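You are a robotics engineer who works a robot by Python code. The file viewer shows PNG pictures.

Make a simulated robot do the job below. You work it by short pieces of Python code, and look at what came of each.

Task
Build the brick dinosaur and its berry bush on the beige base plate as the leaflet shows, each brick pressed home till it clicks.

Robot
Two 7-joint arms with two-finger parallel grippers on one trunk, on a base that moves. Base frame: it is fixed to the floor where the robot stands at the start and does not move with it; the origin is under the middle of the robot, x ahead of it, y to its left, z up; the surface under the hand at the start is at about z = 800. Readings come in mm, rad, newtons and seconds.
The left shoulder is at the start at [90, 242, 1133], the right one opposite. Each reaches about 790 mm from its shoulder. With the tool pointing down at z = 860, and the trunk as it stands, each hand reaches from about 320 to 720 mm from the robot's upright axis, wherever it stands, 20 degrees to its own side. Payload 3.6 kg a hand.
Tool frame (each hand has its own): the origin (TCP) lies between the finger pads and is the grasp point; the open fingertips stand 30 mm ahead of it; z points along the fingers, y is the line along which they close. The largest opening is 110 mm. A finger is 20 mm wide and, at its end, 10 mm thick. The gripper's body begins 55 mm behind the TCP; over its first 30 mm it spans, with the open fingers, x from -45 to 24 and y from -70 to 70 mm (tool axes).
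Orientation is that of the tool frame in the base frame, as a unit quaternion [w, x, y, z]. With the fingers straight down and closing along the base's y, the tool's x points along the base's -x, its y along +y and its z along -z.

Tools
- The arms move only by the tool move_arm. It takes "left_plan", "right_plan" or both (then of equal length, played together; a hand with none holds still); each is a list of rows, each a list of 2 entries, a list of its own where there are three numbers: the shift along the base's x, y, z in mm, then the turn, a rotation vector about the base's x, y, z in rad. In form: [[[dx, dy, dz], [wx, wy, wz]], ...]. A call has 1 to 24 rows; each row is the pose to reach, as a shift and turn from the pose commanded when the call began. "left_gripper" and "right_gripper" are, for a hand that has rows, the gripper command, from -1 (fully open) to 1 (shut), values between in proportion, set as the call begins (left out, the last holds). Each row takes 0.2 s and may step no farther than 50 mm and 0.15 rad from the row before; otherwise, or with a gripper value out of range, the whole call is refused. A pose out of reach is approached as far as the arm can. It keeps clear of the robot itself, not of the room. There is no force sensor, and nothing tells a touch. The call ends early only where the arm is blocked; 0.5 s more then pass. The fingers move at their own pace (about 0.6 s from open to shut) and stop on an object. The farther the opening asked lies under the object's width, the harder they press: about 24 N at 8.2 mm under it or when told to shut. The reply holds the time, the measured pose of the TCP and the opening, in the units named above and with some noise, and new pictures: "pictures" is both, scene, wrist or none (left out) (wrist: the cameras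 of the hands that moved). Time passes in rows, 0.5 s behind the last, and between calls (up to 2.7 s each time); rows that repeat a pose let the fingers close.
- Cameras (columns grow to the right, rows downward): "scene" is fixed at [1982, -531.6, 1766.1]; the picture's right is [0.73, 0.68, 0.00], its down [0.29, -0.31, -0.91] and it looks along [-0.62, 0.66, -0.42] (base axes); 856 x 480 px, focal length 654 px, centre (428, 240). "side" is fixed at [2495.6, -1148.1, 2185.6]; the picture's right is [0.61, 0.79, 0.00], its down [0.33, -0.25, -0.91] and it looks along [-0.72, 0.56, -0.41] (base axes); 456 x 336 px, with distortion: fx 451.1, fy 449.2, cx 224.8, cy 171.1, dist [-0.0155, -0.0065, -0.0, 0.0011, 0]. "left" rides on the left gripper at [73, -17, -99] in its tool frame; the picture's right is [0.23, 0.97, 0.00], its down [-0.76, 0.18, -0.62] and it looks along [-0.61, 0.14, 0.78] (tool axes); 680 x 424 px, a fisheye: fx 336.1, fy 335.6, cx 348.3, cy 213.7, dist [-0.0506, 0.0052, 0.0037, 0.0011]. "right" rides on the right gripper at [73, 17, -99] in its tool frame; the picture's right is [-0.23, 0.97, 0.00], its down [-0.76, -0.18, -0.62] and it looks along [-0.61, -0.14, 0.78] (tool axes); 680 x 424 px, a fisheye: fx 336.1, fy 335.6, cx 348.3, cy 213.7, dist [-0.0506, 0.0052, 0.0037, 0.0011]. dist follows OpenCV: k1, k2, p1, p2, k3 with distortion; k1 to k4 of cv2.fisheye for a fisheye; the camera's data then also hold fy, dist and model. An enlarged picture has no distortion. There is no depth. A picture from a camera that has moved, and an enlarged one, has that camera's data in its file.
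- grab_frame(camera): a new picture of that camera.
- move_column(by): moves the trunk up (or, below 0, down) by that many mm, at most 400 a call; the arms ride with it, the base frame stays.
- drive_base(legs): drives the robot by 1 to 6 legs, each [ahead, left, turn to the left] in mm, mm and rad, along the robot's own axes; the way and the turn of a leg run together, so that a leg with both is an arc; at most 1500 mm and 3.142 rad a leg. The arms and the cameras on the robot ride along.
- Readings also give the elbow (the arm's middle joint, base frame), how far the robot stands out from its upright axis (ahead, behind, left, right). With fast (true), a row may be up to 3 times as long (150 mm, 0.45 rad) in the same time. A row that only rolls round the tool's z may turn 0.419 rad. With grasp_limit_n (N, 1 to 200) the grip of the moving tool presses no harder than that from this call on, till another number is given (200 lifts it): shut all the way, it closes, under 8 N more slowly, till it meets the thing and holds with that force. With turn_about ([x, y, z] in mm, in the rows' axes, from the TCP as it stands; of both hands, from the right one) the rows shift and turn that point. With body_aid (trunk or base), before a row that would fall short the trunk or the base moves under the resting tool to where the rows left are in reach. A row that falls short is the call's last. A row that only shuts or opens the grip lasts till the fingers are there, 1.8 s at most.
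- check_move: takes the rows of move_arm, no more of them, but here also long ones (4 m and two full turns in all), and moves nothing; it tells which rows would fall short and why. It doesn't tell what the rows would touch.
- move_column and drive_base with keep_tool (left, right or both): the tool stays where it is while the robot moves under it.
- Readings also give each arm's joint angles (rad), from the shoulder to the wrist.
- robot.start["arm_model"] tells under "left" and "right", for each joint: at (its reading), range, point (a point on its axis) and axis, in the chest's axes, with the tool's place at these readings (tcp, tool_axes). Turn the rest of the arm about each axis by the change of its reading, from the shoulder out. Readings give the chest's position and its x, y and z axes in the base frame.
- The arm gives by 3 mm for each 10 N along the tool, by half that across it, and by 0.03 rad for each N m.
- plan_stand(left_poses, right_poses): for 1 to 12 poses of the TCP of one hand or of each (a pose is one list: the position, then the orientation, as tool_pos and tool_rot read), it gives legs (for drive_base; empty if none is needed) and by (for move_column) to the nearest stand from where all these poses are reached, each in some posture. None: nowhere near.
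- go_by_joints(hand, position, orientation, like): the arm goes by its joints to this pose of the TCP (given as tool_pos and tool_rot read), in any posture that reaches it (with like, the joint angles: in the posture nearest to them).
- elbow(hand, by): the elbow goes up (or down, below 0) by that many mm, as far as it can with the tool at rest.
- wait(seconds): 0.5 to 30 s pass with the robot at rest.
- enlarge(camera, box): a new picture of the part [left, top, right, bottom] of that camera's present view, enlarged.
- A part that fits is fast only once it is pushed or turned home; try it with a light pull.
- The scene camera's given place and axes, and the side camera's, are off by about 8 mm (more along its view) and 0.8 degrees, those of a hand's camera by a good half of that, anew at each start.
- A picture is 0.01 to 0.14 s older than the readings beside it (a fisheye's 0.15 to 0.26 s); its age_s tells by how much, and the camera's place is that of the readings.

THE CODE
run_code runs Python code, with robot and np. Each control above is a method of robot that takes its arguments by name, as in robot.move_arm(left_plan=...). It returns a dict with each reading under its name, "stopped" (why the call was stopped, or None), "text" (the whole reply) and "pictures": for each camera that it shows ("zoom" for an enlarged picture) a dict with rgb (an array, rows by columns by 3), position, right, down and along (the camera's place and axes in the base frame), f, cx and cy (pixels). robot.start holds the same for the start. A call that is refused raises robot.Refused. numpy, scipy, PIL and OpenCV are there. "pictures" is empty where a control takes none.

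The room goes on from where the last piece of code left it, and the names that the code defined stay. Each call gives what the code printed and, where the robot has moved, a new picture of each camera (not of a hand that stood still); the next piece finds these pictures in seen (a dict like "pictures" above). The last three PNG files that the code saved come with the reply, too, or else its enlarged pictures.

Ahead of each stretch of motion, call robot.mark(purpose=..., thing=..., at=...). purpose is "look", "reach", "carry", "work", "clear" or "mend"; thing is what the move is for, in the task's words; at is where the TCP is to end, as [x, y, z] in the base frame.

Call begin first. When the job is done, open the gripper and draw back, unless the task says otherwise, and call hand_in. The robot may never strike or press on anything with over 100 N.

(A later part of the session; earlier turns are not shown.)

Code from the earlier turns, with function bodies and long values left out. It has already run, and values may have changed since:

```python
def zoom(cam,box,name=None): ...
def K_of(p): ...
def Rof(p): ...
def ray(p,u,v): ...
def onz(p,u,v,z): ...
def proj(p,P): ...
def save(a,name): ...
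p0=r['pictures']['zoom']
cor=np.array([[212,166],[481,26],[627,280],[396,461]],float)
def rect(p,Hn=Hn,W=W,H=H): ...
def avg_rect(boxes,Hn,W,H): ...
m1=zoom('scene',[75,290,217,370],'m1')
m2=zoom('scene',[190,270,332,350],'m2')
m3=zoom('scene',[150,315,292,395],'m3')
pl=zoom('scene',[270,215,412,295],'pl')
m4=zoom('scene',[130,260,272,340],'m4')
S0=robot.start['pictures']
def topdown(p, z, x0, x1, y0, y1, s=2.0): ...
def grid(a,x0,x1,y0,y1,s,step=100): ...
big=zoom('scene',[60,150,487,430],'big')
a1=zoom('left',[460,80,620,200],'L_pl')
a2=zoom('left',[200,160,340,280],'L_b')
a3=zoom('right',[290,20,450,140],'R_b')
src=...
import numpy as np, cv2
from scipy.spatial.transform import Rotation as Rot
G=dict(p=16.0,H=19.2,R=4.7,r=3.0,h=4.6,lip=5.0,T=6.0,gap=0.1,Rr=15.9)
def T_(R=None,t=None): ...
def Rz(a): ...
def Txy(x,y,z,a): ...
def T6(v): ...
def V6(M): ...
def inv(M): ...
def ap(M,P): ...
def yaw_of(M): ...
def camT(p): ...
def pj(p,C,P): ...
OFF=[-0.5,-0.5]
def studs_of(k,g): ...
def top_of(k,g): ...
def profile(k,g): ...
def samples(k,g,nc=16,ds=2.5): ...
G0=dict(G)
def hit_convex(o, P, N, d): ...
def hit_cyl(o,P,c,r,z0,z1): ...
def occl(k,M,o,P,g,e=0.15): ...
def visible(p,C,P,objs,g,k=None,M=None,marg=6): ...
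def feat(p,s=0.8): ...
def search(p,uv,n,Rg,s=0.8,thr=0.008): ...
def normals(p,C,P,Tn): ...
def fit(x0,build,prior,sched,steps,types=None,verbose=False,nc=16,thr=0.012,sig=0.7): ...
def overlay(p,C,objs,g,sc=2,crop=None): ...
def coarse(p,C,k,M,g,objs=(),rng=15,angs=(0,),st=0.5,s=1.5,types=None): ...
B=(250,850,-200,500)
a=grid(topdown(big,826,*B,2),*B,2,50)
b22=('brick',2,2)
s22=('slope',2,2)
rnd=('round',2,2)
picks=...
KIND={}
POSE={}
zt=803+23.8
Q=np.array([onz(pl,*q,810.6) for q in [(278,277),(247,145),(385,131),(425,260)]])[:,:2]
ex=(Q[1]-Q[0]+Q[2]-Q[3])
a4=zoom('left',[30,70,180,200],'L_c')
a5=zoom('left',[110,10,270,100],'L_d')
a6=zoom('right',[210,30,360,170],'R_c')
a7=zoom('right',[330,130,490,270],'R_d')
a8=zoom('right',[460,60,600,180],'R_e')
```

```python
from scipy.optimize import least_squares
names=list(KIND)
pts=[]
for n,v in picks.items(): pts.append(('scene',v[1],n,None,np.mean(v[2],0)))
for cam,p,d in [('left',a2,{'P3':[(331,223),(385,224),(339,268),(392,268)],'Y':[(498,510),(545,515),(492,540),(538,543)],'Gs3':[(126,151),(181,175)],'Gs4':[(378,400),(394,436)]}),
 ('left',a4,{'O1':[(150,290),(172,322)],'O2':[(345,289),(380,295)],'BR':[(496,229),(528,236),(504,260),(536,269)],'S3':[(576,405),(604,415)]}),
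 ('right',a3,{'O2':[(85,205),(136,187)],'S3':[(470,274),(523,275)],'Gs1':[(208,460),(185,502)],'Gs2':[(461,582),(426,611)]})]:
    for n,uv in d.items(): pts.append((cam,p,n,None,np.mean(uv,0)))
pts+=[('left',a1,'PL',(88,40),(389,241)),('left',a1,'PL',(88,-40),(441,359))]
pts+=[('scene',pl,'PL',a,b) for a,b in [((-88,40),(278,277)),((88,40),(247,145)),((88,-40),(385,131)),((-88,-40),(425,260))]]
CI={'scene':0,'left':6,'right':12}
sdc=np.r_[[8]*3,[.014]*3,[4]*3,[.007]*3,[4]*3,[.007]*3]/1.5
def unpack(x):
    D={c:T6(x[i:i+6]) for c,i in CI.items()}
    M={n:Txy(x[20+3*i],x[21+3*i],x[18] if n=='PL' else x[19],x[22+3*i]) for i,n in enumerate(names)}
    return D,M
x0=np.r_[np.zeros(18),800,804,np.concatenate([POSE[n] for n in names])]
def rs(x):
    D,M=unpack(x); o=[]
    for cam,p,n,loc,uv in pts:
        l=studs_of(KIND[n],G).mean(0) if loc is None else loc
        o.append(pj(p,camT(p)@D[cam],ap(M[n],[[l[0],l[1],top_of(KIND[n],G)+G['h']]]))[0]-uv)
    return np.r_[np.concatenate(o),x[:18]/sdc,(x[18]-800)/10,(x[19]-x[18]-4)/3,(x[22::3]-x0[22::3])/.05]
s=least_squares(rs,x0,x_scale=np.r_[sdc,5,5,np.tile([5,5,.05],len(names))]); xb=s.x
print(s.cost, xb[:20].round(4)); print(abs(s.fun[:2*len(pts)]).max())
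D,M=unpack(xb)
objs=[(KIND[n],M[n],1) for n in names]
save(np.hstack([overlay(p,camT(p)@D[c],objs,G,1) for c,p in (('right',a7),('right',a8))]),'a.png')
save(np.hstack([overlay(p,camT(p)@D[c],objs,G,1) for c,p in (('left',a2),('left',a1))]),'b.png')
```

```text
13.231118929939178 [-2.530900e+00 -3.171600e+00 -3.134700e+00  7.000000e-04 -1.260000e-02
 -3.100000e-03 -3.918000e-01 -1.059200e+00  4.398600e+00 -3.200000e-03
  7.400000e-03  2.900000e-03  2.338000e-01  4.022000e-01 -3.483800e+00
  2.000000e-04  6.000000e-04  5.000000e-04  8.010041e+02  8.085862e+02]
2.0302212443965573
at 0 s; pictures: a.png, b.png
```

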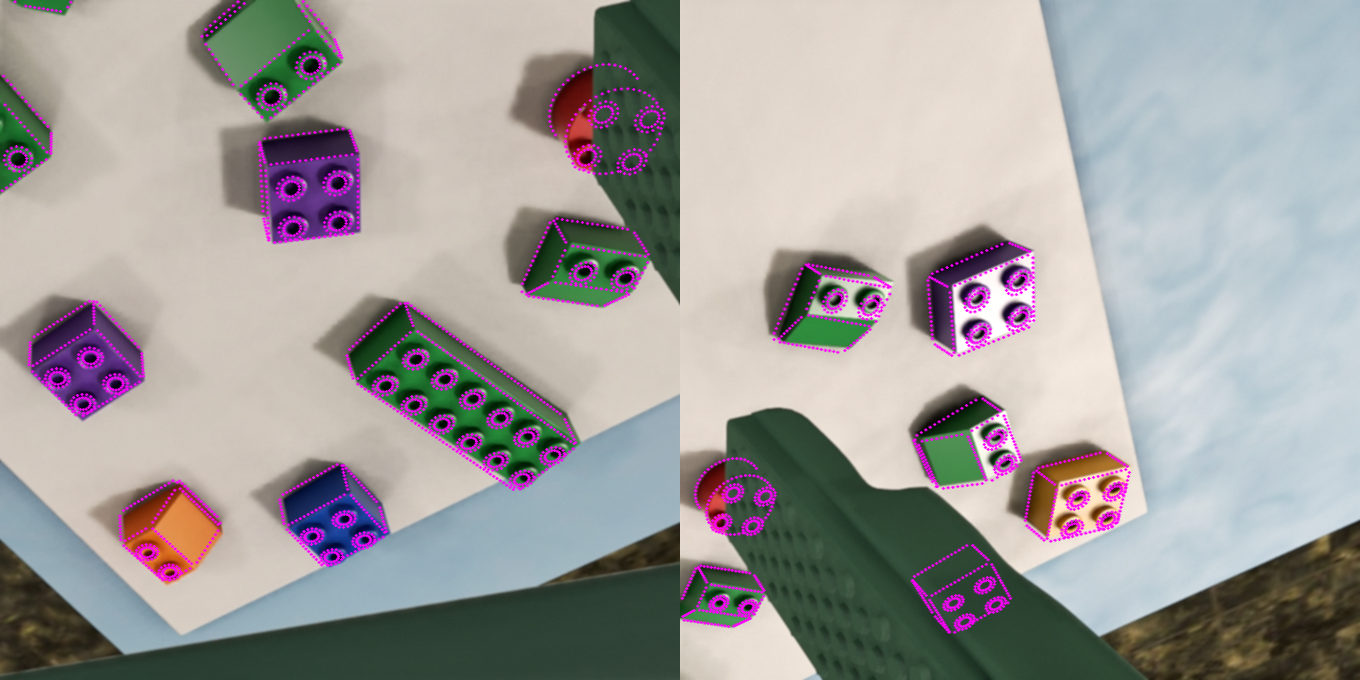

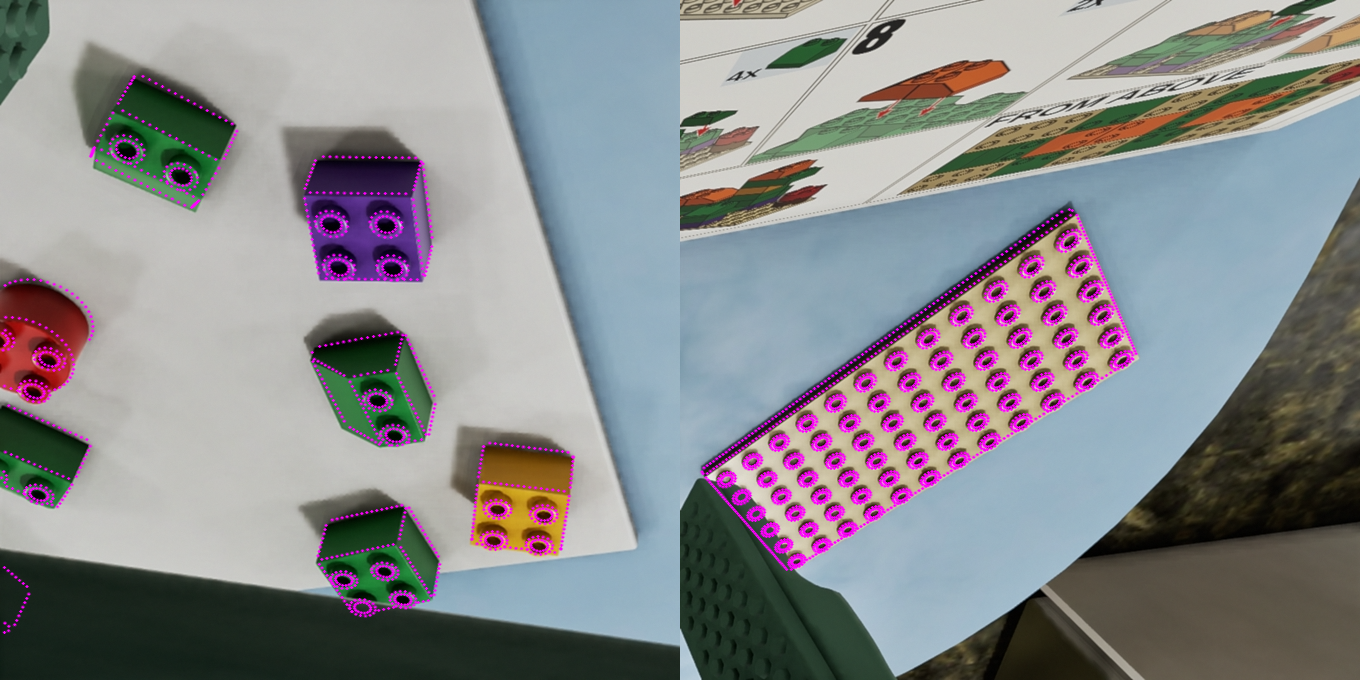

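```python
import time
def q2R(q): return Rot.from_quat([q[1],q[2],q[3],q[0]]).as_matrix()
def R2q(R): q=Rot.from_matrix(R).as_quat(); return [q[3],q[0],q[1],q[2]]
def toolT(rd,h): return T_(q2R(rd[h+'_tool_rot']),rd[h+'_tool_pos'])
def gripper_occ(Tt,w,m=1.0):
    o=[]
    for s in (-1,1):
        for th,z0,z1 in ((11,-5,30+m),(20,-55,-5)):
            y=sorted([s*(w/2-m),s*(w/2+th+m)])
            o.append((('box',(-10-m,y[0],z0),(10+m,y[1],z1)),Tt,0))
    o.append((('box',(-45,-72,-85),(25,72,-54)),Tt,0))
    return o
gk=['p','H','R','r','h','lip','T','gap','Rr']
V0=[('scene',p) for p in (m1,m2,m3,m4,pl)]+[('left',p) for p in (a1,a2,a4,a5)]+[('right',p) for p in (a3,a6,a7,a8)]
GO={h:gripper_occ(toolT(robot.start,h),110,3) for h in ('left','right')}
nb=len(xb)
def build(x):
    D,M=unpack(x); g=dict(zip(gk,x[nb:]))
    objs=[(KIND[n],M[n],1) for n in names]
    return g,[(p,camT(p)@D[c],objs+GO.get(c,[])) for c,p in V0]
gv=np.array([G0[k] for k in gk])
def prior(x): return np.r_[x[:18]/sdc,(x[18]-800)/10,(x[nb:]-gv)/np.array([.2,1,.5,.5,.5,1,2,.2,.5]),(x[20:nb]-xb[20:])/np.tile([10,10,.2],len(names))]
steps=np.r_[np.tile([.05]*3+[1e-4]*3,3),.05,.05,np.tile([.05,.05,1e-3],len(names)),[.01]*len(gk)]
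t=time.time()
x1,info=fit(np.r_[xb,gv],build,prior,[5,4,3,2.5,2],steps,verbose=True,sig=1.5)
print(time.time()-t); np.set_printoptions(suppress=True,linewidth=170)
print(x1[:20].round(4)); print(info['sd'][:20].round(4)); print(dict(zip(gk,x1[nb:].round(2))),info['sd'][nb:].round(3))
g,views=build(x1)
save(overlay(*views[1],g,2),'a.png'); save(overlay(*views[6],g,2),'b.png'); save(overlay(*views[4],g,2),'c.png')
```

```text
R 5 n 23159 med 0.411 inl 0.74
R 4 n 23411 med 0.275 inl 0.85
R 3 n 23268 med 0.251 inl 0.91
R 2.5 n 23115 med 0.242 inl 0.93
R 2 n 22938 med 0.237 inl 0.95
21.44509196281433
[ -3.5838  -7.9913  -1.7439  -0.0008  -0.012   -0.0054   1.269   -1.0731   4.8214  -0.0037   0.0059   0.0018  -3.0942   1.1353  -2.0014   0.0027   0.0081   0.0083
 802.3428 810.6254]
[3.8182 1.85   4.573  0.0001 0.0019 0.0009 1.5855 1.6765 1.6574 0.0004 0.0013 0.0016 1.4166 1.5691 1.6249 0.0005 0.0014 0.0017 2.1341 2.1104]
{'p': np.float64(16.01), 'H': np.float64(18.63), 'R': np.float64(4.65), 'r': np.float64(2.6), 'h': np.float64(4.31), 'lip': np.float64(6.55), 'T': np.float64(6.12), 'gap': np.float64(0.36), 'Rr': np.float64(15.58)} [0.042 0.074 0.016 0.012 0.027 0.072 0.244 0.012 0.066]
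at 0 s; pictures: a.png, b.png, c.png
```

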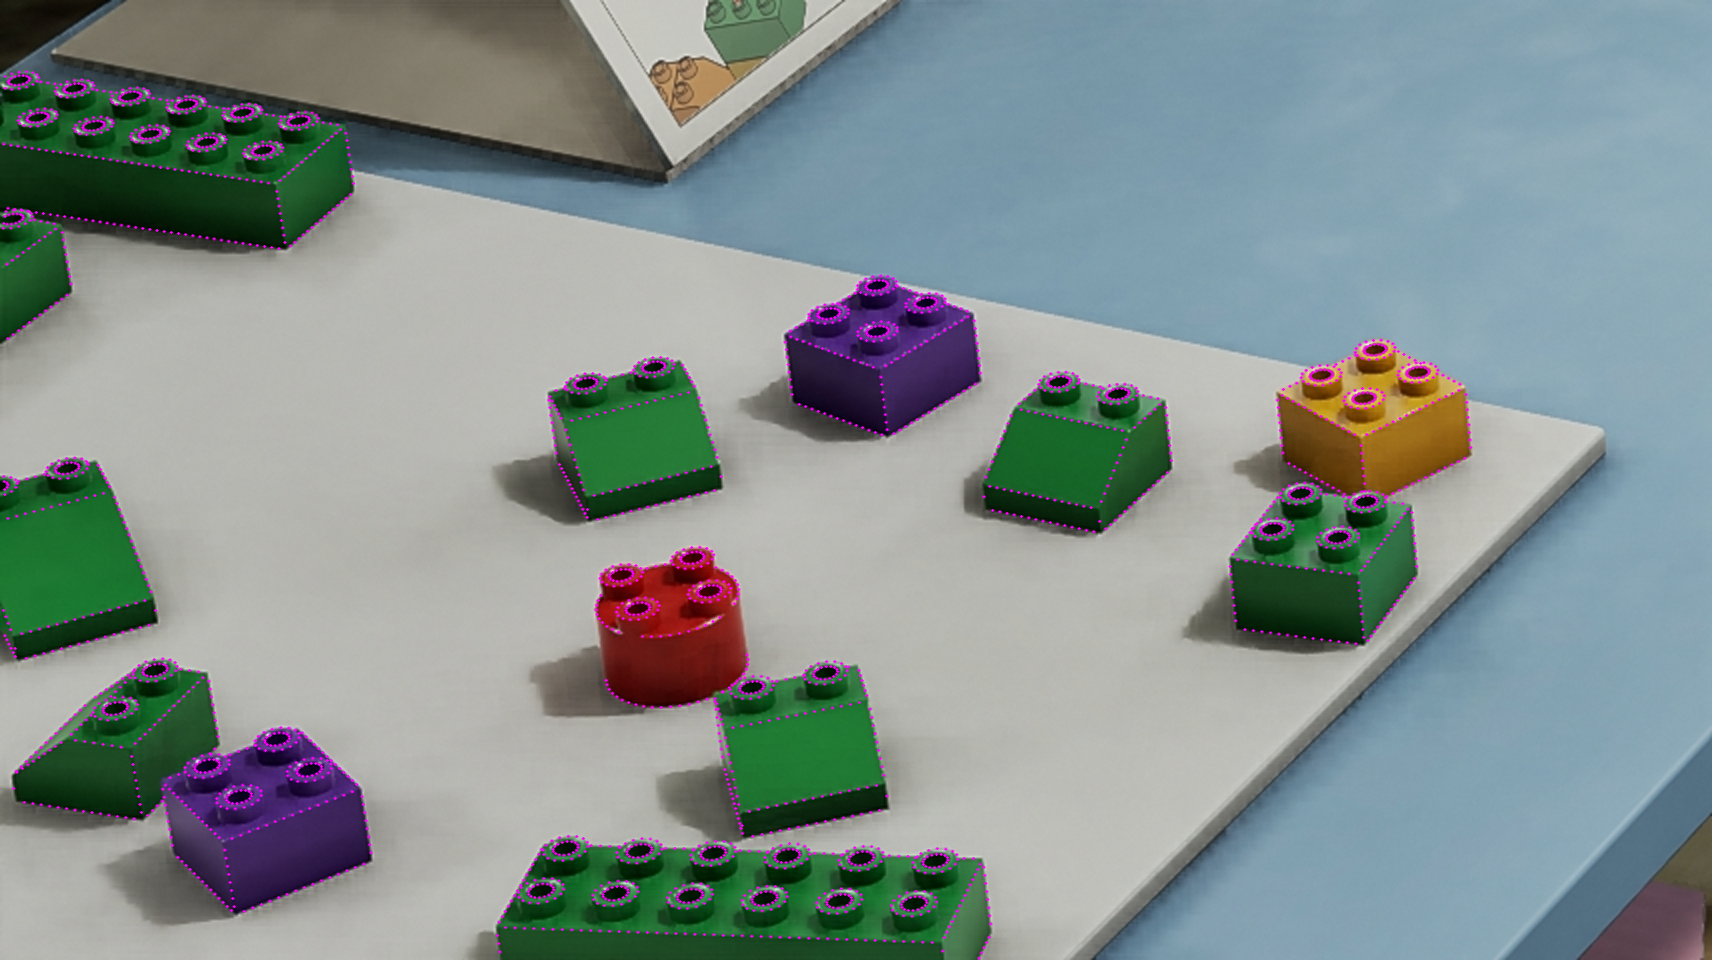

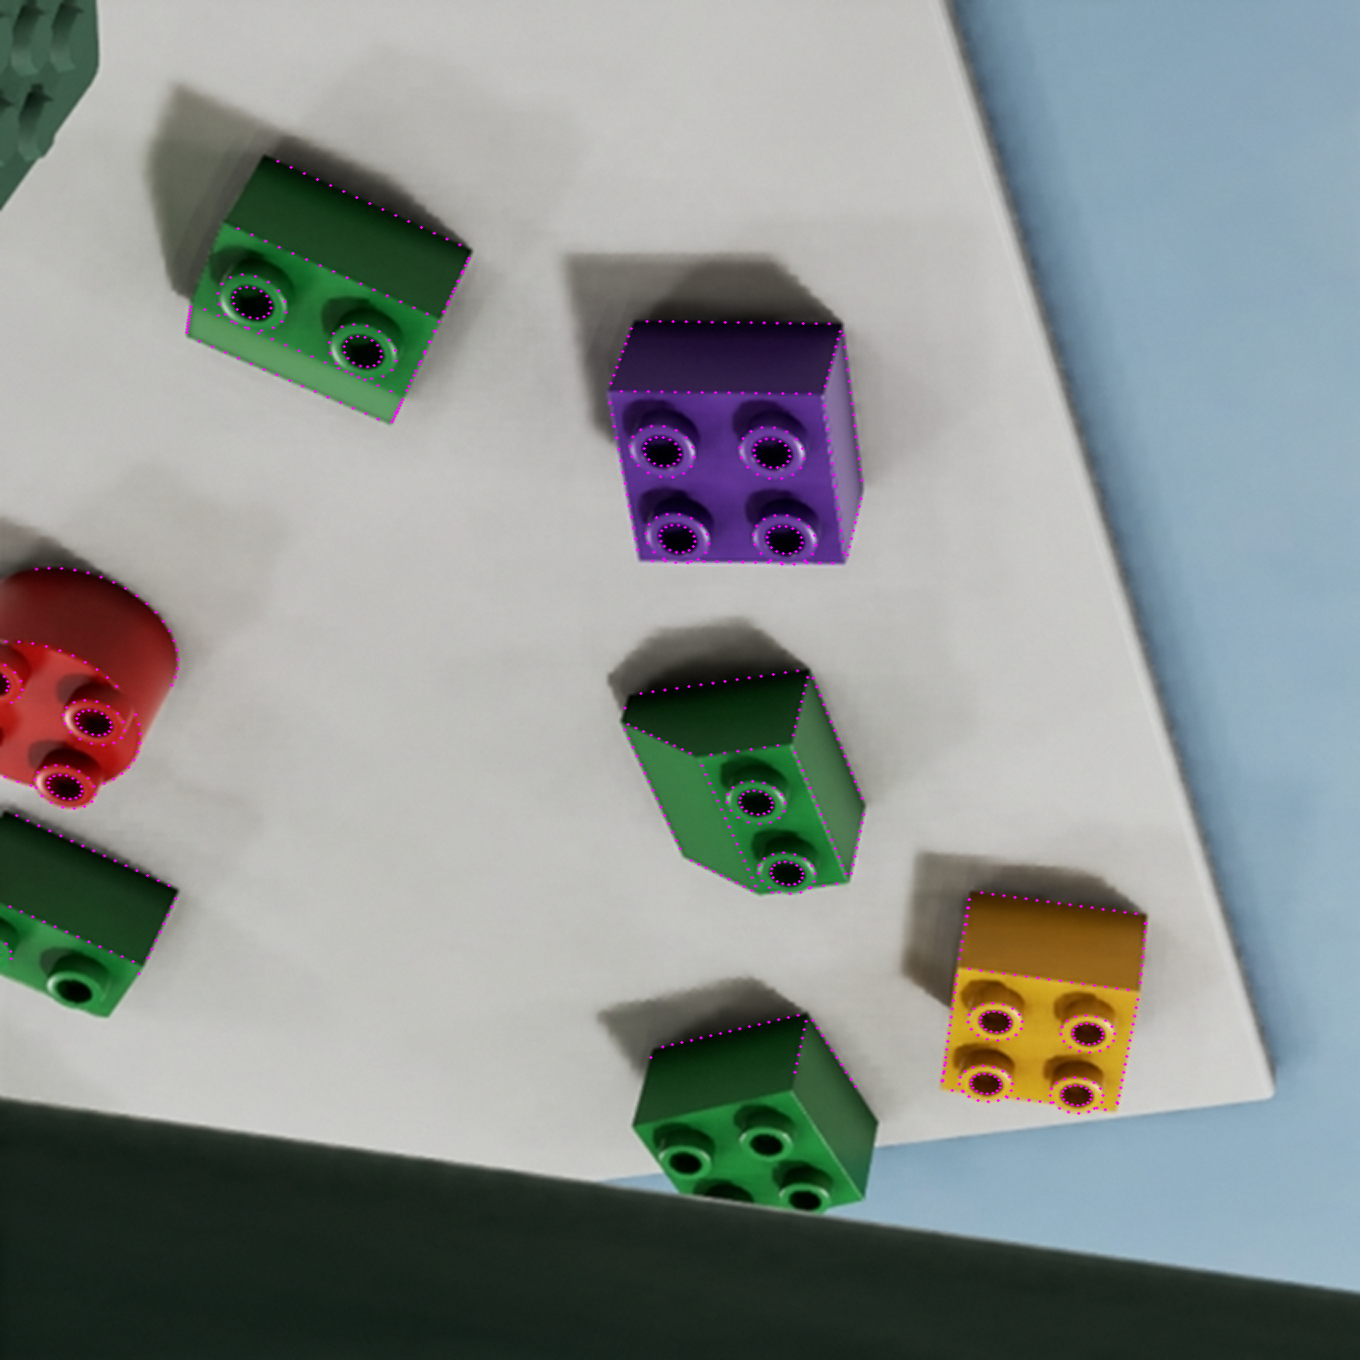

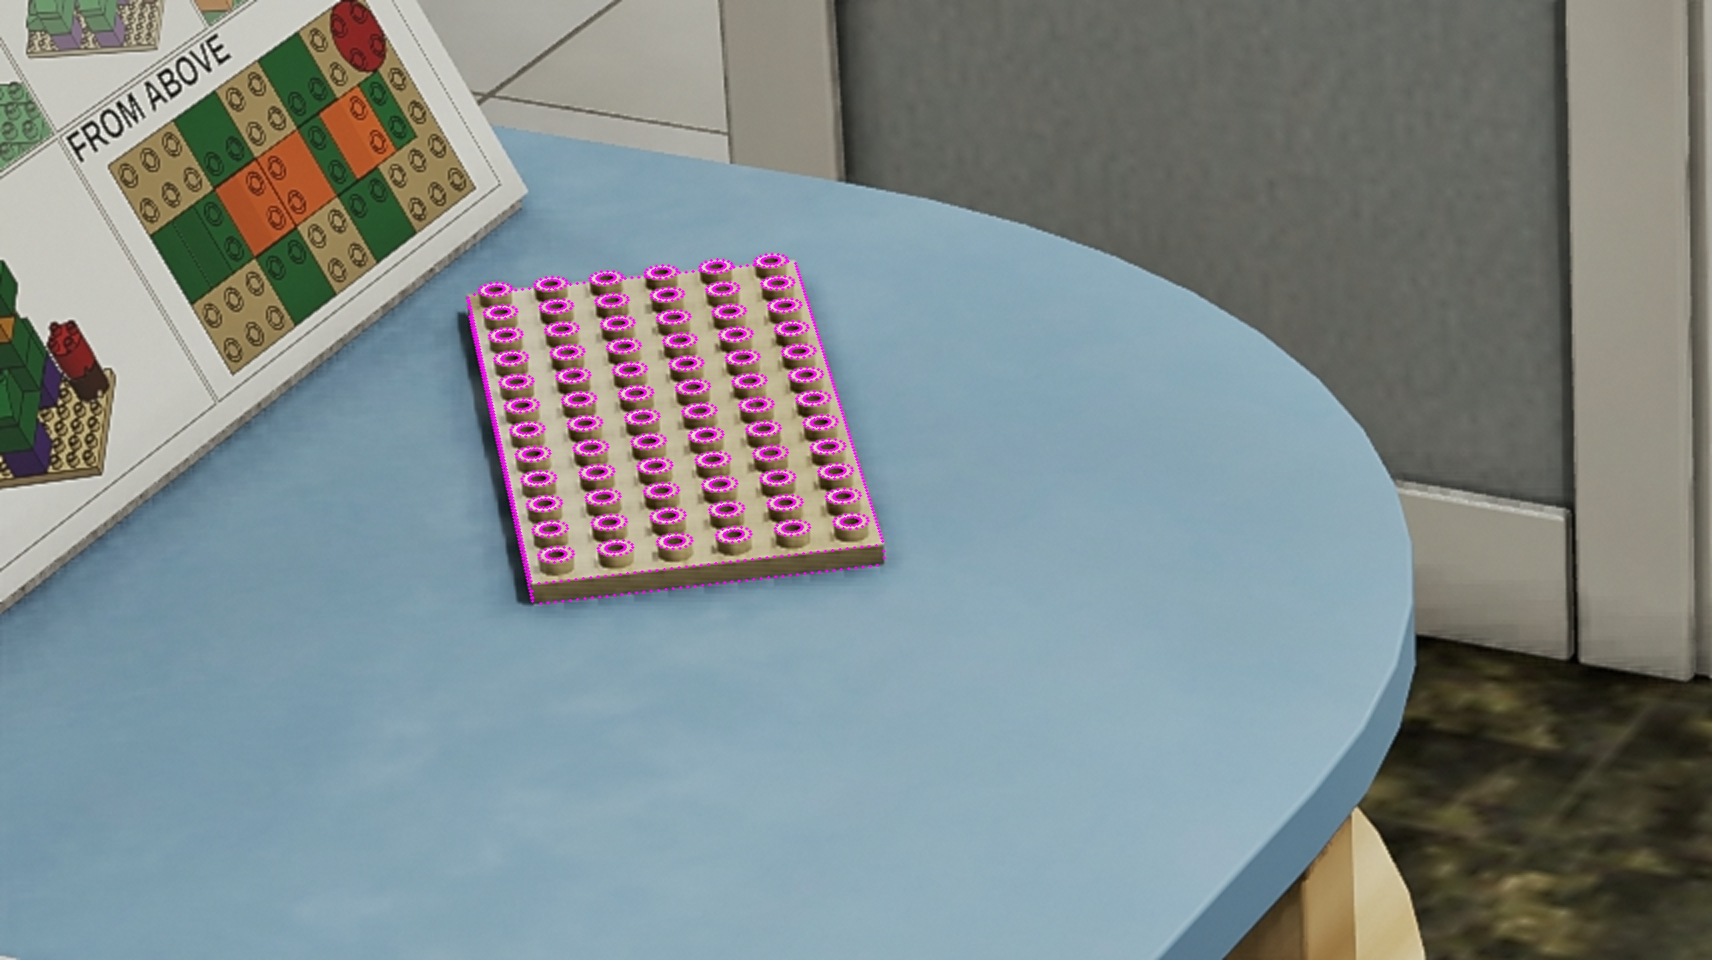

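```python
D,M=unpack(x1); G.update(dict(zip(gk,x1[nb:]))); G['p']=16.0
for n in names: print(n,M[n][:3,3].round(1),np.degrees(yaw_of(M[n])).round(1))
def rs(v):
    A=Txy(v[0],v[1],805,v[2])@T_(Rot.from_rotvec([v[3],0,0]).as_matrix())
    P=ap(A,[[0,v[5],0],[v[4],v[5],0],[v[4],0,0],[0,0,0]]); rs.P=P; rs.A=A
    return (pj(p0,camT(p0)@D['scene'],P)-cor).ravel()
s=least_squares(rs,[370,370,2.0,1.0,420,300]); rs(s.x); print(s.x,s.fun,rs.P.round(0)); LEAF=rs.A.copy(); LEAFWH=s.x[4:6]
f1=zoom('left',[160,90,240,170],'f1'); f2=zoom('left',[430,145,510,225],'f2')
Tt=toolT(robot.start,'left')
im=[]
for p in (f1,f2):
    a=p['rgb'].copy()
    for Dm,col in ((np.eye(4),(255,0,0)),(D['left'],(255,255,0))):
        for s_ in (-1,1):
            q=pj(p,camT(p)@Dm,ap(Tt,[[10,s_*54.9,0],[10,s_*54.9,30],[-10,s_*54.9,30],[-10,s_*54.9,0]]))
            cv2.polylines(a,[q.round().astype(np.int32)],False,col,1)
    im.append(a)
save(np.hstack(im),'a.png')
```

```text
O1 [415.8 -85.3 810.6] 96.3
P1 [483.8 -83.  810.6] 39.5
L8 [486.6 -10.6 810.6] 25.7
O2 [388.6  36.7 810.6] -176.8
Gs1 [472.4  45.3 810.6] -132.9
BR [338.3 125.6 810.6] 89.6
S3 [443.  139.1 810.6] 164.7
Gs2 [520.5 110.5 810.6] 29.7
P2 [632.6  22.2 810.6] 26.5
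Gs3 [492.4 259.9 810.6] 161.9
P3 [501.6 322.3 810.6] 12.0
Gs4 [572.8 328.1 810.6] 113.3
Y [612.2 385.2 810.6] 2.0
G22 [655.9 338.7 810.6] 30.8
RD [573.3 219.3 810.6] 71.2
Gs5 [635.5 212.7 810.6] 155.5
P4 [575.5 117.  810.6] -5.0
L6b [686.7 166.2 810.6] 40.3
BL [739.1 108.4 810.6] 27.6
O3 [733.   37.9 810.6] -64.8
L6a [284.7 249.1 810.6] 28.2
B23 [310.3 182.7 810.6] -65.8
PL [347.9 667.8 802.3] 148.2
[360.64979199 350.24141645   1.98043753   1.05325253 418.84552123 301.2168244 ] [ 0.75765975  0.13039912 -0.8556468  -0.20156101  0.83855203 -0.02471368 -0.74788828  0.06216114] [[ 224.  291. 1067.]
 [  57.  675. 1067.]
 [ 194.  734.  805.]
 [ 361.  350.  805.]]
5.86 times; it has an f, cx and cy of its own (680, 680, 3)
6.97 times; it has an f, cx and cy of its own (680, 680, 3)
at 0 s; pictures: a.png
```

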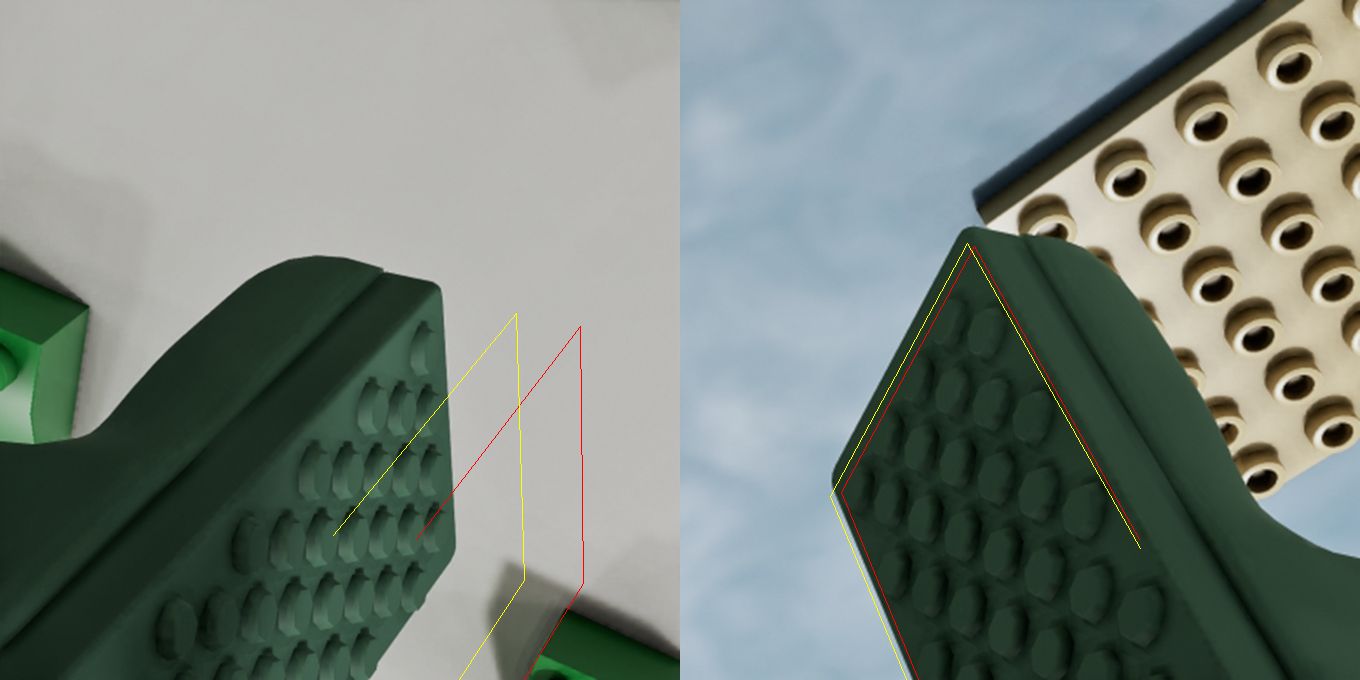

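```python
fo=[(f1,(10,-1,30),(441,285)),(f1,(-10,-1,30),(457,555)),(f2,(10,1,30),(288,222)),(f2,(-10,1,30),(149,481))]
def rs(v,free):
    o=[]
    for p,P,uv in fo:
        o.append(pj(p,camT(p)@T6(v[:6]),ap(Tt,[[P[0],P[1]*(54.9+v[6]),P[2]]]))[0]-uv)
    return np.r_[np.concatenate(o)/2,v[:3]/20,(v[3:6]-x1[9:12])/.002,v[6]/free]
for free in (0.01,1,10):
    s=least_squares(rs,np.r_[x1[6:12],0],args=(free,),x_scale=[1,1,1,.01,.01,.01,1]); print(s.x.round(4),s.fun.round(1))
    print((inv(Tt)@camT(f1)@T6(s.x[:6]))[:3,3])
f3=zoom('right',[185,150,265,230],'f3'); f4=zoom('right',[445,100,525,180],'f4')
Tr=toolT(robot.start,'right')
im=[]
for p in (f3,f4):
    a=p['rgb'].copy()
    for Dm,col in ((np.eye(4),(255,0,0)),(D['right'],(255,255,0))):
        for s_ in (-1,1):
            q=pj(p,camT(p)@Dm,ap(Tr,[[10,s_*54.9,0],[10,s_*54.9,30],[-10,s_*54.9,30],[-10,s_*54.9,0]]))
            cv2.polylines(a,[q.round().astype(np.int32)],False,col,1)
    im.append(a)
save(np.hstack(im),'a.png')
```

```text
[ 3.4953 -0.7751 10.5563 -0.005   0.0048  0.0039  0.0012] [ 0.6 -3.   0.4  2.8  0.4 -1.1 -1.3  1.8  0.2 -0.   0.5 -0.7 -0.6  1.   0.1]
[ 67.21382853 -11.87366771 -89.33789636]
[ 3.5389 -0.0045  6.7367 -0.0041  0.0052  0.004   1.6068] [ 0.3 -1.3 -0.1  0.8 -0.2  0.6 -0.  -0.   0.2 -0.   0.3 -0.2 -0.4  1.1  1.6]
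[ 68.96693789 -12.23886216 -92.79894765]
[ 3.5464  0.1226  6.1021 -0.004   0.0052  0.004   1.8733] [ 0.3 -1.  -0.2  0.4 -0.3  0.9  0.2 -0.3  0.2  0.   0.3 -0.1 -0.4  1.1  0.2]
[ 69.25885594 -12.2994038  -93.37335972]
6.98 times; it has an f, cx and cy of its own (680, 680, 3)
6.24 times; it has an f, cx and cy of its own (680, 680, 3)
at 0 s; pictures: a.png
```

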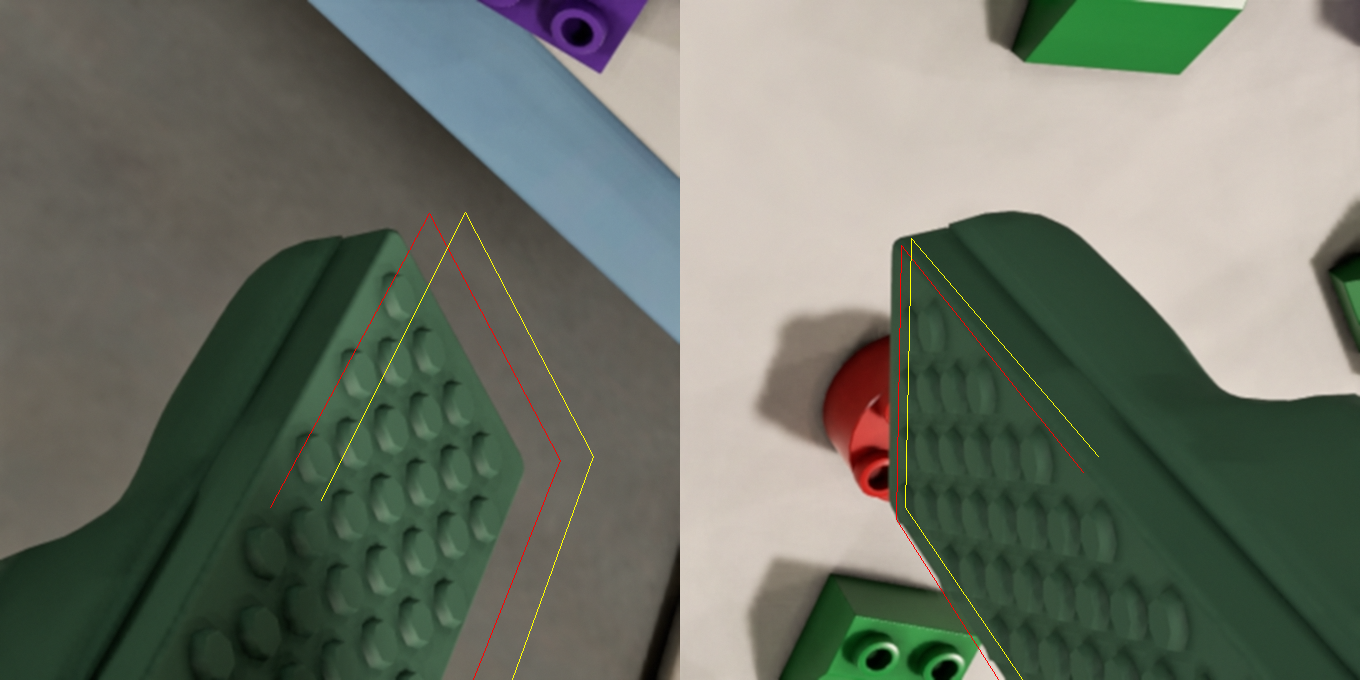

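```python
r1=zoom('scene',[110,55,395,215],'arm'); r2=zoom('side',[140,85,260,215],'arms'); r3=zoom('scene',[0,90,300,400],'body')
```

```text
3.00 times; it has an f, cx and cy of its own (480, 856, 3)
2.56 times; it has an f, cx and cy of its own (334, 456, 3)
1.55 times; it has an f, cx and cy of its own (480, 856, 3)
at 0 s; pictures: 035_zoom.png, 036_zoom.png, 037_zoom.png
```

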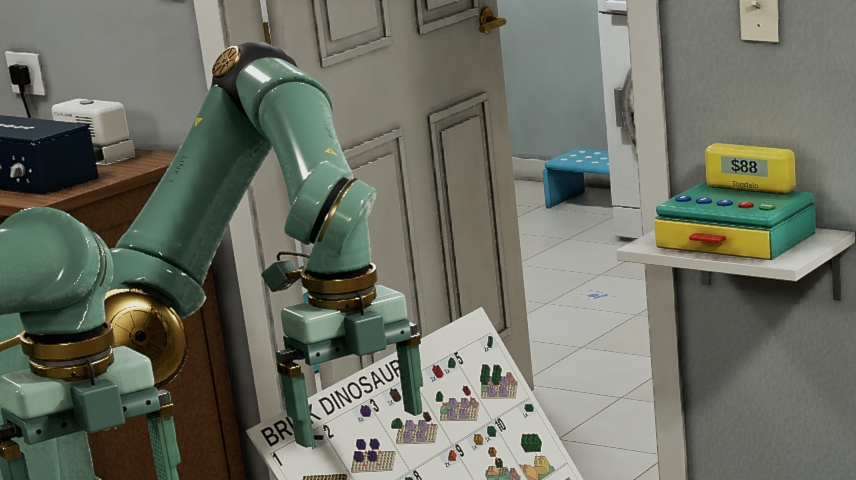

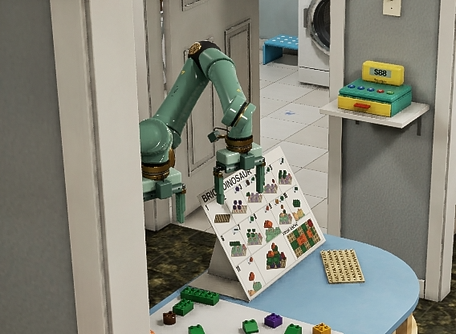

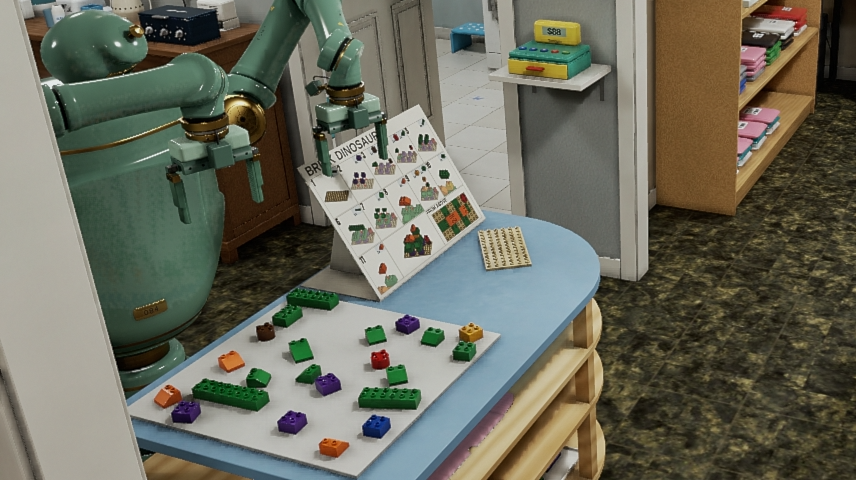

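```python
pr=S0['right']
for uv in [(280,200),(265,290),(272,240)]: print('wall foot',onz(pr,*uv,0).round())
AM=robot.start['arm_model']
def chestT(rd): 
    R=np.array(rd['chest axes']).T; U,_,Vt=np.linalg.svd(R); return T_(U@Vt,rd['chest position'])
class Arm:
    def __init__(s,h):
        m=AM[h]; s.at=np.array(m['at']); s.rng=np.array(m['range']); s.pt=np.array(m['point']); s.ax=np.array(m['axis']); s.ax/=np.linalg.norm(s.ax,axis=1)[:,None]
        R=np.array(m['tool_axes']).T; U,_,Vt=np.linalg.svd(R); s.T0=T_(U@Vt,m['tcp'])
    def fk(s,q,C):
        M=C.copy(); P=[];A=[]
        for i in range(7):
            P.append(M[:3,:3]@s.pt[i]+M[:3,3]); A.append(M[:3,:3]@s.ax[i])
            a=s.ax[i]; t=q[i]-s.at[i]; Kx=np.array([[0,-a[2],a[1]],[a[2],0,-a[0]],[-a[1],a[0],0]]); R=np.eye(3)+np.sin(t)*Kx+(1-np.cos(t))*Kx@Kx
            M=M@T_(R,s.pt[i]-R@s.pt[i])
        return M@s.T0,np.array(P),np.array(A)
    def jac(s,q,C):
        T,P,A=s.fk(q,C); return T,P,np.vstack([np.cross(A,T[:3,3]-P).T/300,A.T])
    def ik(s,Td,q,C,it=60,marg=0.02):
        q=np.array(q,float)
        for _ in range(it):
            T,P,J=s.jac(q,C); e=np.r_[(Td[:3,3]-T[:3,3])/300,Rot.from_matrix(Td[:3,:3]@T[:3,:3].T).as_rotvec()]
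            if np.linalg.norm(e)<1e-4: return q,True
            free=np.ones(7,bool)
            for _2 in range(3):
                Jf=J*free; dq=Jf.T@np.linalg.solve(Jf@Jf.T+1e-4*np.eye(6),e)
                bad=((q<=s.rng[:,0]+marg+1e-9)&(dq<0))|((q>=s.rng[:,1]-marg-1e-9)&(dq>0))
                if not (bad&free).any(): break
                free&=~bad
            dq*=min(1,0.3/(abs(dq).max()+1e-12)); q=np.clip(q+dq,s.rng[:,0]+marg,s.rng[:,1]-marg)
        return q,False
AL=Arm('left'); AR=Arm('right'); C0=chestT(robot.start)
print(AL.fk(robot.start['left_joint angles'],C0)[0].round(3)); print(AL.fk(robot.start['left_joint angles'],C0)[1].round())
R0=np.diag([-1.,1,-1])
def TP(x,y,z,psi): return T_(Rz(np.radians(psi))@R0,[x,y,z])
def dleaf(P):
    l=ap(inv(LEAF),np.atleast_2d(P)); c=np.c_[np.clip(l[:,0],0,LEAFWH[0]),np.clip(l[:,1],0,LEAFWH[1]),np.clip(l[:,2],-4,0)]
    return np.linalg.norm(l-c,axis=1)
def arm_clear(P):
    s=np.linspace(0,1,12)[:,None]
    segs=[(P[1],P[2],70),(P[2],P[3],58),(P[3],P[5],50),(P[5],P[6],50)]
    return [round(float(dleaf(a+s*(b-a)).min()-r)) for a,b,r in segs]
def follow(q,T1,T2,C,n=15,arm=AL):
    rv=Rot.from_matrix(T2[:3,:3]@T1[:3,:3].T).as_rotvec()
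    for t in np.linspace(0,1,n+1)[1:]:
        q,ok=arm.ik(T_(Rot.from_rotvec(rv*t).as_matrix()@T1[:3,:3],T1[:3,3]+t*(T2[:3,3]-T1[:3,3])),q,C)
    return q,ok
q0=np.array(robot.start['left_joint angles']); Ts=toolT(robot.start,'left')
tg={'P3':(502,322,12),'P4':(575,117,-5),'P2':(633,22,-63),'P1':(484,-83,-50),'S3':(443,139,-15),'BR':(338,126,0),'RD':(573,219,-19),'Gs5':(635,213,-24),
'L6a':(285,249,-62),'L6a_':(285,249,118),'L6a2':(285,249,28),'L6b':(687,166,40),'L6b2':(687,166,-50),'L8':(487,-11,26),'Gs4':(573,328,113),'Gs2':(520,110,30),'Gs1':(472,45,47),'O1':(416,-85,-84),'O3':(733,38,-65),'O2':(389,37,3),'B23':(310,183,-66),'Y':(612,385,2),'G22':(656,339,31),
'bush':(263,683,-32),'tail':(410,630,-32),'side':(340,715,58),'side2':(300,665,58)}
for dz in (0,):
  C=C0.copy(); C[2,3]+=dz
  qm,ok=follow(q0,Ts,TP(480,380,950,0),C)
  for n,(x,y,ps) in tg.items():
    q,ok=follow(qm,TP(480,380,950,0),TP(x,y,846,ps),C)
    P=AL.fk(q,C)[1]; print(n,ok,q.round(2),P[3].round(),arm_clear(P))
```

```text
wall foot [1135. -426.    0.]
wall foot [1743. -762.    0.]
wall foot [1363. -557.    0.]
[[  -1.       0.       0.003  295.07 ]
 [   0.       1.       0.002  377.165]
 [  -0.003    0.002   -1.    1092.202]
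 [   0.       0.       0.       1.   ]]
[[  91.  174. 1133.]
 [  91.  242. 1133.]
 [  63.  306. 1195.]
 [  25.  461. 1348.]
 [ 120.  446. 1340.]
 [ 294.  377. 1282.]
 [ 295.  377. 1227.]]
P3 True [-0.81  2.54  0.33  1.75  2.28 -0.8   1.02] [ 328.  411. 1250.] [53, 64, 166, 157]
P4 False [-1.13  2.55  1.01  1.71  2.03 -1.17  1.26] [ 359.  397. 1183.] [29, 33, 151, 230]
P2 False [-1.13  2.55  1.08  1.72  1.99 -1.09  0.26] [ 359.  396. 1185.] [29, 34, 153, 247]
P1 False [-1.13  2.55  1.14  2.07  1.86 -1.08  0.86] [ 359.  395. 1187.] [29, 34, 131, 206]
S3 False [-1.13  2.55  0.97  2.02  1.89 -1.22  1.45] [ 359.  397. 1182.] [29, 33, 125, 177]
BR False [-1.13  2.55  0.95  2.37  1.7  -1.25  2.11] [ 359.  397. 1182.] [29, 33, 83, 132]
RD False [-1.13  2.55  0.9   1.54  2.15 -1.2   0.81] [ 358.  398. 1180.] [29, 33, 151, 228]
Gs5 False [-1.13  2.55  0.92  1.43  2.18 -1.18  0.6 ] [ 358.  398. 1181.] [29, 33, 151, 250]
L6a False [-0.74  2.55  0.26  2.49  1.38 -0.72  0.81] [ 318.  411. 1267.] [59, 71, 30, 23]
L6a_ False [-0.47  2.55 -0.05  2.44  1.99 -0.39  2.98] [ 272.  418. 1318.] [74, 91, 38, 7]
L6a2 False [-0.73  2.55  0.26  2.49  1.38 -0.72  2.38] [ 318.  411. 1267.] [59, 71, 30, 23]
L6b False [-1.13  2.55  0.97  1.43  2.14 -1.13  1.74] [ 359.  397. 1182.] [29, 33, 152, 263]
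L6b2 False [-1.13  2.55  0.97  1.43  2.14 -1.13  0.16] [ 359.  397. 1182.] [29, 33, 152, 263]
L8 False [-1.13  2.55  1.1   2.03  1.89 -1.13  2.15] [ 359.  395. 1185.] [29, 34, 133, 206]
Gs4 True [-1.02  2.55  0.56  1.38  2.41 -1.05  2.69] [ 349.  404. 1204.] [38, 44, 161, 220]
Gs2 False [-1.13  2.55  1.01  1.84  1.98 -1.19  2.03] [ 359.  397. 1183.] [29, 33, 143, 211]
Gs1 False [-1.13  2.55  1.06  2.02  1.9  -1.18  2.52] [ 359.  396. 1184.] [29, 34, 131, 198]
O1 False [-1.13  2.55  1.14  2.2   1.82 -1.09  0.41] [ 359.  395. 1187.] [29, 34, 118, 185]
O3 False [-1.13  2.55  1.07  1.56  2.02 -1.04  0.04] [ 359.  396. 1185.] [29, 34, 153, 270]
O2 False [-1.13  2.55  1.06  2.23  1.81 -1.19  1.99] [ 359.  396. 1184.] [29, 34, 109, 168]
B23 False [-0.95  2.55  0.66  2.49  1.52 -1.06  0.98] [ 345.  402. 1222.] [43, 51, 58, 84]
Y False [-1.13  2.55  0.61  1.06  2.57 -1.19  0.52] [ 356.  403. 1174.] [29, 32, 148, 256]
G22 False [-1.13  2.55  0.74  1.12  2.43 -1.18  1.17] [ 357.  401. 1177.] [29, 32, 149, 265]
bush True [ 0.56  1.9  -1.16  1.48  2.34 -1.03 -0.8 ] [  75.  546. 1208.] [79, 82, 42, 74]
tail True [-0.61  1.79  0.26  1.31  2.25 -1.27 -0.43] [ 165.  545. 1164.] [51, 33, 58, 173]
side True [-0.28  1.74 -0.19  1.09  2.42 -1.26  0.78] [ 138.  550. 1162.] [56, 34, 46, 147]
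side2 True [ 0.16  1.93 -0.82  1.48  2.42 -0.96  0.79] [ 114.  542. 1221.] [73, 79, 67, 98]
at 0 s; pictures: none, as the robot has not moved
```

```python
def pose7(T): return [float(a) for a in T[:3,3]]+[float(a) for a in R2q(T[:3,:3])]
sel=['P2','P1','L6a','L6b','O1','O3','B23','G22','Gs4','bush','tail','side']
r=robot.plan_stand(left_poses=[pose7(TP(tg[n][0],tg[n][1],846,tg[n][2])) for n in sel]); print(r['text'])
rng=np.random.default_rng(0)
def sols(Td,C,n=40,arm=AL):
    out=[]
    for i in range(n):
        q,ok=arm.ik(Td,rng.uniform(arm.rng[:,0],arm.rng[:,1]),C,it=50,marg=0.05)
        if ok: out.append(q)
    return out
t=time.time()
for n in ['P1','L6a','O3','P3','bush','tail','side']:
    x,y,ps=tg[n]; S=sols(TP(x,y,846,ps),C0,60)
    print(n,len(S))
    S.sort(key=lambda q:-min(arm_clear(AL.fk(q,C0)[1])))
    for q in S[:12]:
        P=AL.fk(q,C0)[1]; print('   ',q.round(2),P[3].round(),arm_clear(P))
print(time.time()-t)
```

```text
legs: None
by: None
P1 19
    [ 1.98 -0.23 -2.22  1.26  2.37 -1.18  0.73] [ 386.  149. 1179.] [49, 61, 193, 398]
    [ 1.89 -0.17 -2.09  1.26  2.25 -1.3   0.82] [ 393.  164. 1157.] [39, 50, 180, 398]
    [ 0.94 -0.35 -0.7   1.26  2.24  2.72  1.96] [300. 117. 936.] [37, 47, 149, 398]
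    [ 0.94 -0.35 -0.7   1.26  1.44 -2.72  1.15] [300. 117. 936.] [37, 47, 149, 398]
    [ 0.94 -0.35 -0.7   1.26  2.24  2.72  1.96] [300. 117. 936.] [37, 47, 149, 398]
    [ 0.94 -0.35 -0.7   1.26  2.24  2.72  1.96] [300. 117. 936.] [37, 47, 149, 398]
    [ 0.94 -0.35 -0.7   1.26  2.24  2.72  1.96] [300. 117. 936.] [37, 47, 149, 398]
    [ 0.94 -0.35 -0.7   1.26  1.44 -2.72  1.15] [300. 117. 936.] [37, 47, 149, 398]
    [ 0.94 -0.35 -0.7   1.26  1.44 -2.72  1.15] [300. 117. 936.] [37, 47, 149, 398]
    [ 0.94 -0.34 -0.71  1.26  1.45 -2.72  1.16] [302. 119. 937.] [36, 47, 148, 398]
    [ 0.94 -0.35 -0.7   1.26  2.25  2.72  1.96] [301. 118. 936.] [36, 47, 148, 398]
    [ 1.15 -0.18 -1.04  1.26  1.66 -2.4   1.17] [346. 162. 969.] [16, 21, 117, 398]
L6a 0
O3 0
P3 29
    [ 2.19 -0.34  2.52  1.75  0.94  0.9   2.07] [ 374.  155. 1235.] [68, 82, 179, 157]
    [ 2.19 -0.34  2.52  1.75 -1.72 -0.9  -0.6 ] [ 374.  155. 1235.] [68, 82, 179, 157]
    [ 2.18 -0.35  2.5   1.75  0.96  0.91  2.06] [ 374.  152. 1232.] [68, 82, 178, 157]
    [ 2.19 -0.34  2.51  1.75  0.95  0.91  2.06] [ 374.  153. 1233.] [68, 82, 179, 157]
    [ 2.19 -0.34  2.52  1.75  0.94  0.9   2.07] [ 374.  155. 1235.] [68, 82, 179, 157]
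    [ 2.18 -0.35  2.49  1.75  0.96  0.92  2.05] [ 374.  151. 1231.] [68, 82, 178, 157]
    [ 2.19 -0.34  2.52  1.75 -1.72 -0.9  -0.6 ] [ 374.  155. 1235.] [68, 82, 179, 157]
    [ 2.19 -0.34  2.51  1.75  0.95  0.9   2.07] [ 374.  155. 1235.] [68, 82, 179, 157]
    [-0.82  2.51  0.36  1.75  2.25 -0.83  1.05] [ 325.  417. 1245.] [52, 62, 164, 157]
    [-0.82  2.52  0.36  1.75 -1.32  0.83 -2.53] [ 326.  416. 1245.] [52, 62, 164, 157]
    [-0.82  2.52  0.36  1.75  2.26 -0.83  1.05] [ 326.  416. 1245.] [52, 62, 164, 157]
    [-0.82  2.51  0.36  1.75 -1.33  0.83 -2.53] [ 325.  417. 1245.] [52, 62, 164, 157]
bush 39
    [-0.13  2.08 -0.9   1.48 -0.64  0.74  1.51] [ 151.  526. 1252.] [74, 85, 84, 74]
    [-0.07  2.06 -0.91  1.48  2.81 -0.76 -1.19] [ 142.  529. 1249.] [75, 86, 80, 74]
    [-0.46  2.22 -0.9   1.48 -2.81 -0.7  -1.68] [ 210.  504. 1257.] [67, 78, 102, 74]
    [-0.46  2.22 -0.9   1.48 -2.8  -0.7  -1.69] [ 210.  504. 1257.] [67, 78, 102, 74]
    [ 0.13  1.99 -0.96  1.48 -0.99  0.85  1.68] [ 114.  537. 1237.] [77, 86, 67, 74]
    [-0.64  2.31 -0.93  1.48 -2.43 -0.76 -1.92] [ 246.  488. 1249.] [60, 70, 102, 74]
    [2.48 0.82 2.21 1.48 0.35 0.77 0.8 ] [ 250.  486. 1248.] [59, 69, 102, 74]
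    [-0.75  2.37 -0.96  1.48  0.51  0.83  0.68] [ 268.  477. 1240.] [54, 64, 102, 74]
    [ 0.37  1.93 -1.06  1.48  2.43 -0.95 -0.88] [  90.  543. 1221.] [78, 85, 53, 74]
    [ 0.37  1.93 -1.06  1.48  2.43 -0.95 -0.88] [  90.  543. 1221.] [78, 85, 52, 74]
    [-0.81  2.4  -0.98  1.48 -2.09 -0.87 -2.08] [ 279.  472. 1233.] [51, 60, 102, 74]
    [-0.81  2.4  -0.98  1.48 -2.08 -0.88 -2.08] [ 280.  471. 1233.] [51, 60, 102, 74]
tail 40
    [-0.62  2.15 -0.26  1.31 -0.8   0.89  1.82] [ 230.  506. 1226.] [57, 63, 131, 173]
    [-0.61  2.14 -0.24  1.31 -0.83  0.9   1.83] [ 228.  508. 1225.] [57, 63, 129, 173]
    [-0.61  2.15 -0.26  1.31  2.81 -0.89 -0.86] [ 231.  506. 1227.] [57, 63, 131, 173]
    [-0.59  2.08 -0.18  1.31 -0.97  0.95  1.89] [ 216.  516. 1218.] [56, 61, 120, 173]
    [-0.57  2.05 -0.15  1.31  2.61 -0.98 -0.71] [ 209.  520. 1214.] [56, 59, 114, 173]
    [-0.56  2.02 -0.11  1.31 -1.13  1.01  1.94] [ 203.  525. 1209.] [55, 57, 108, 173]
    [-0.77  2.41 -0.52  1.31 -2.81 -0.81 -1.31] [ 288.  462. 1238.] [53, 63, 158, 173]
    [-0.55  1.95 -0.03  1.31 -1.27  1.08  1.97] [ 191.  532. 1197.] [54, 52, 95, 173]
    [-0.83  2.48 -0.6   1.31 -2.58 -0.84 -1.44] [ 306.  446. 1234.] [51, 60, 163, 173]
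    [-0.83  2.48 -0.6   1.31  0.13  0.84  1.26] [ 306.  446. 1234.] [51, 60, 163, 173]
    [-0.85  2.5  -0.62  1.31 -2.53 -0.85 -1.47] [ 309.  443. 1233.] [50, 59, 164, 173]
    [-0.84  2.49 -0.61  1.31  0.16  0.85  1.24] [ 309.  444. 1233.] [50, 59, 164, 173]
side 26
    [-0.62  2.07 -0.48  1.09 -0.53  0.98  2.95] [ 209.  522. 1208.] [54, 57, 108, 147]
    [-0.49  1.94 -0.36  1.09  2.81 -1.05  0.53] [ 178.  536. 1196.] [56, 54, 87, 147]
    [-0.62  2.07 -0.48  1.09 -0.53  0.98  2.95] [ 209.  522. 1208.] [54, 57, 108, 147]
    [-0.75  2.18 -0.59  1.09 -2.81 -0.96  0.14] [ 239.  507. 1210.] [51, 55, 122, 147]
    [-0.76  2.19 -0.6   1.09 -2.79 -0.96  0.13] [ 241.  506. 1210.] [50, 55, 123, 147]
    [-1.07  2.41 -0.91  1.09  0.55  1.15  2.32] [ 304.  467. 1180.] [33, 36, 133, 147]
    [-0.21  1.68 -0.17  1.09  2.33 -1.33  0.83] [ 129.  552. 1150.] [55, 24, 33, 147]
    [ 1.71  0.57  1.88  1.09 -1.19 -1.56 -0.19] [ 337.  435. 1109.] [8, -1, 111, 147]
    [ 1.35  1.58 -1.53  1.09  2.18 -1.48  0.92] [ 116.  554. 1123.] [53, -1, 7, 147]
    [ 1.89  1.58 -2.06  1.09  2.17 -1.48  0.92] [ 115.  554. 1122.] [52, -2, 6, 147]
    [ 1.9   1.58 -2.07  1.09  2.17 -1.48  0.92] [ 115.  554. 1122.] [52, -2, 6, 147]
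    [-0.97  1.56  0.81  1.09  2.17 -1.49  0.93] [ 115.  554. 1122.] [52, -3, 5, 147]
17.271402835845947
at 0 s; pictures: scene, side
```

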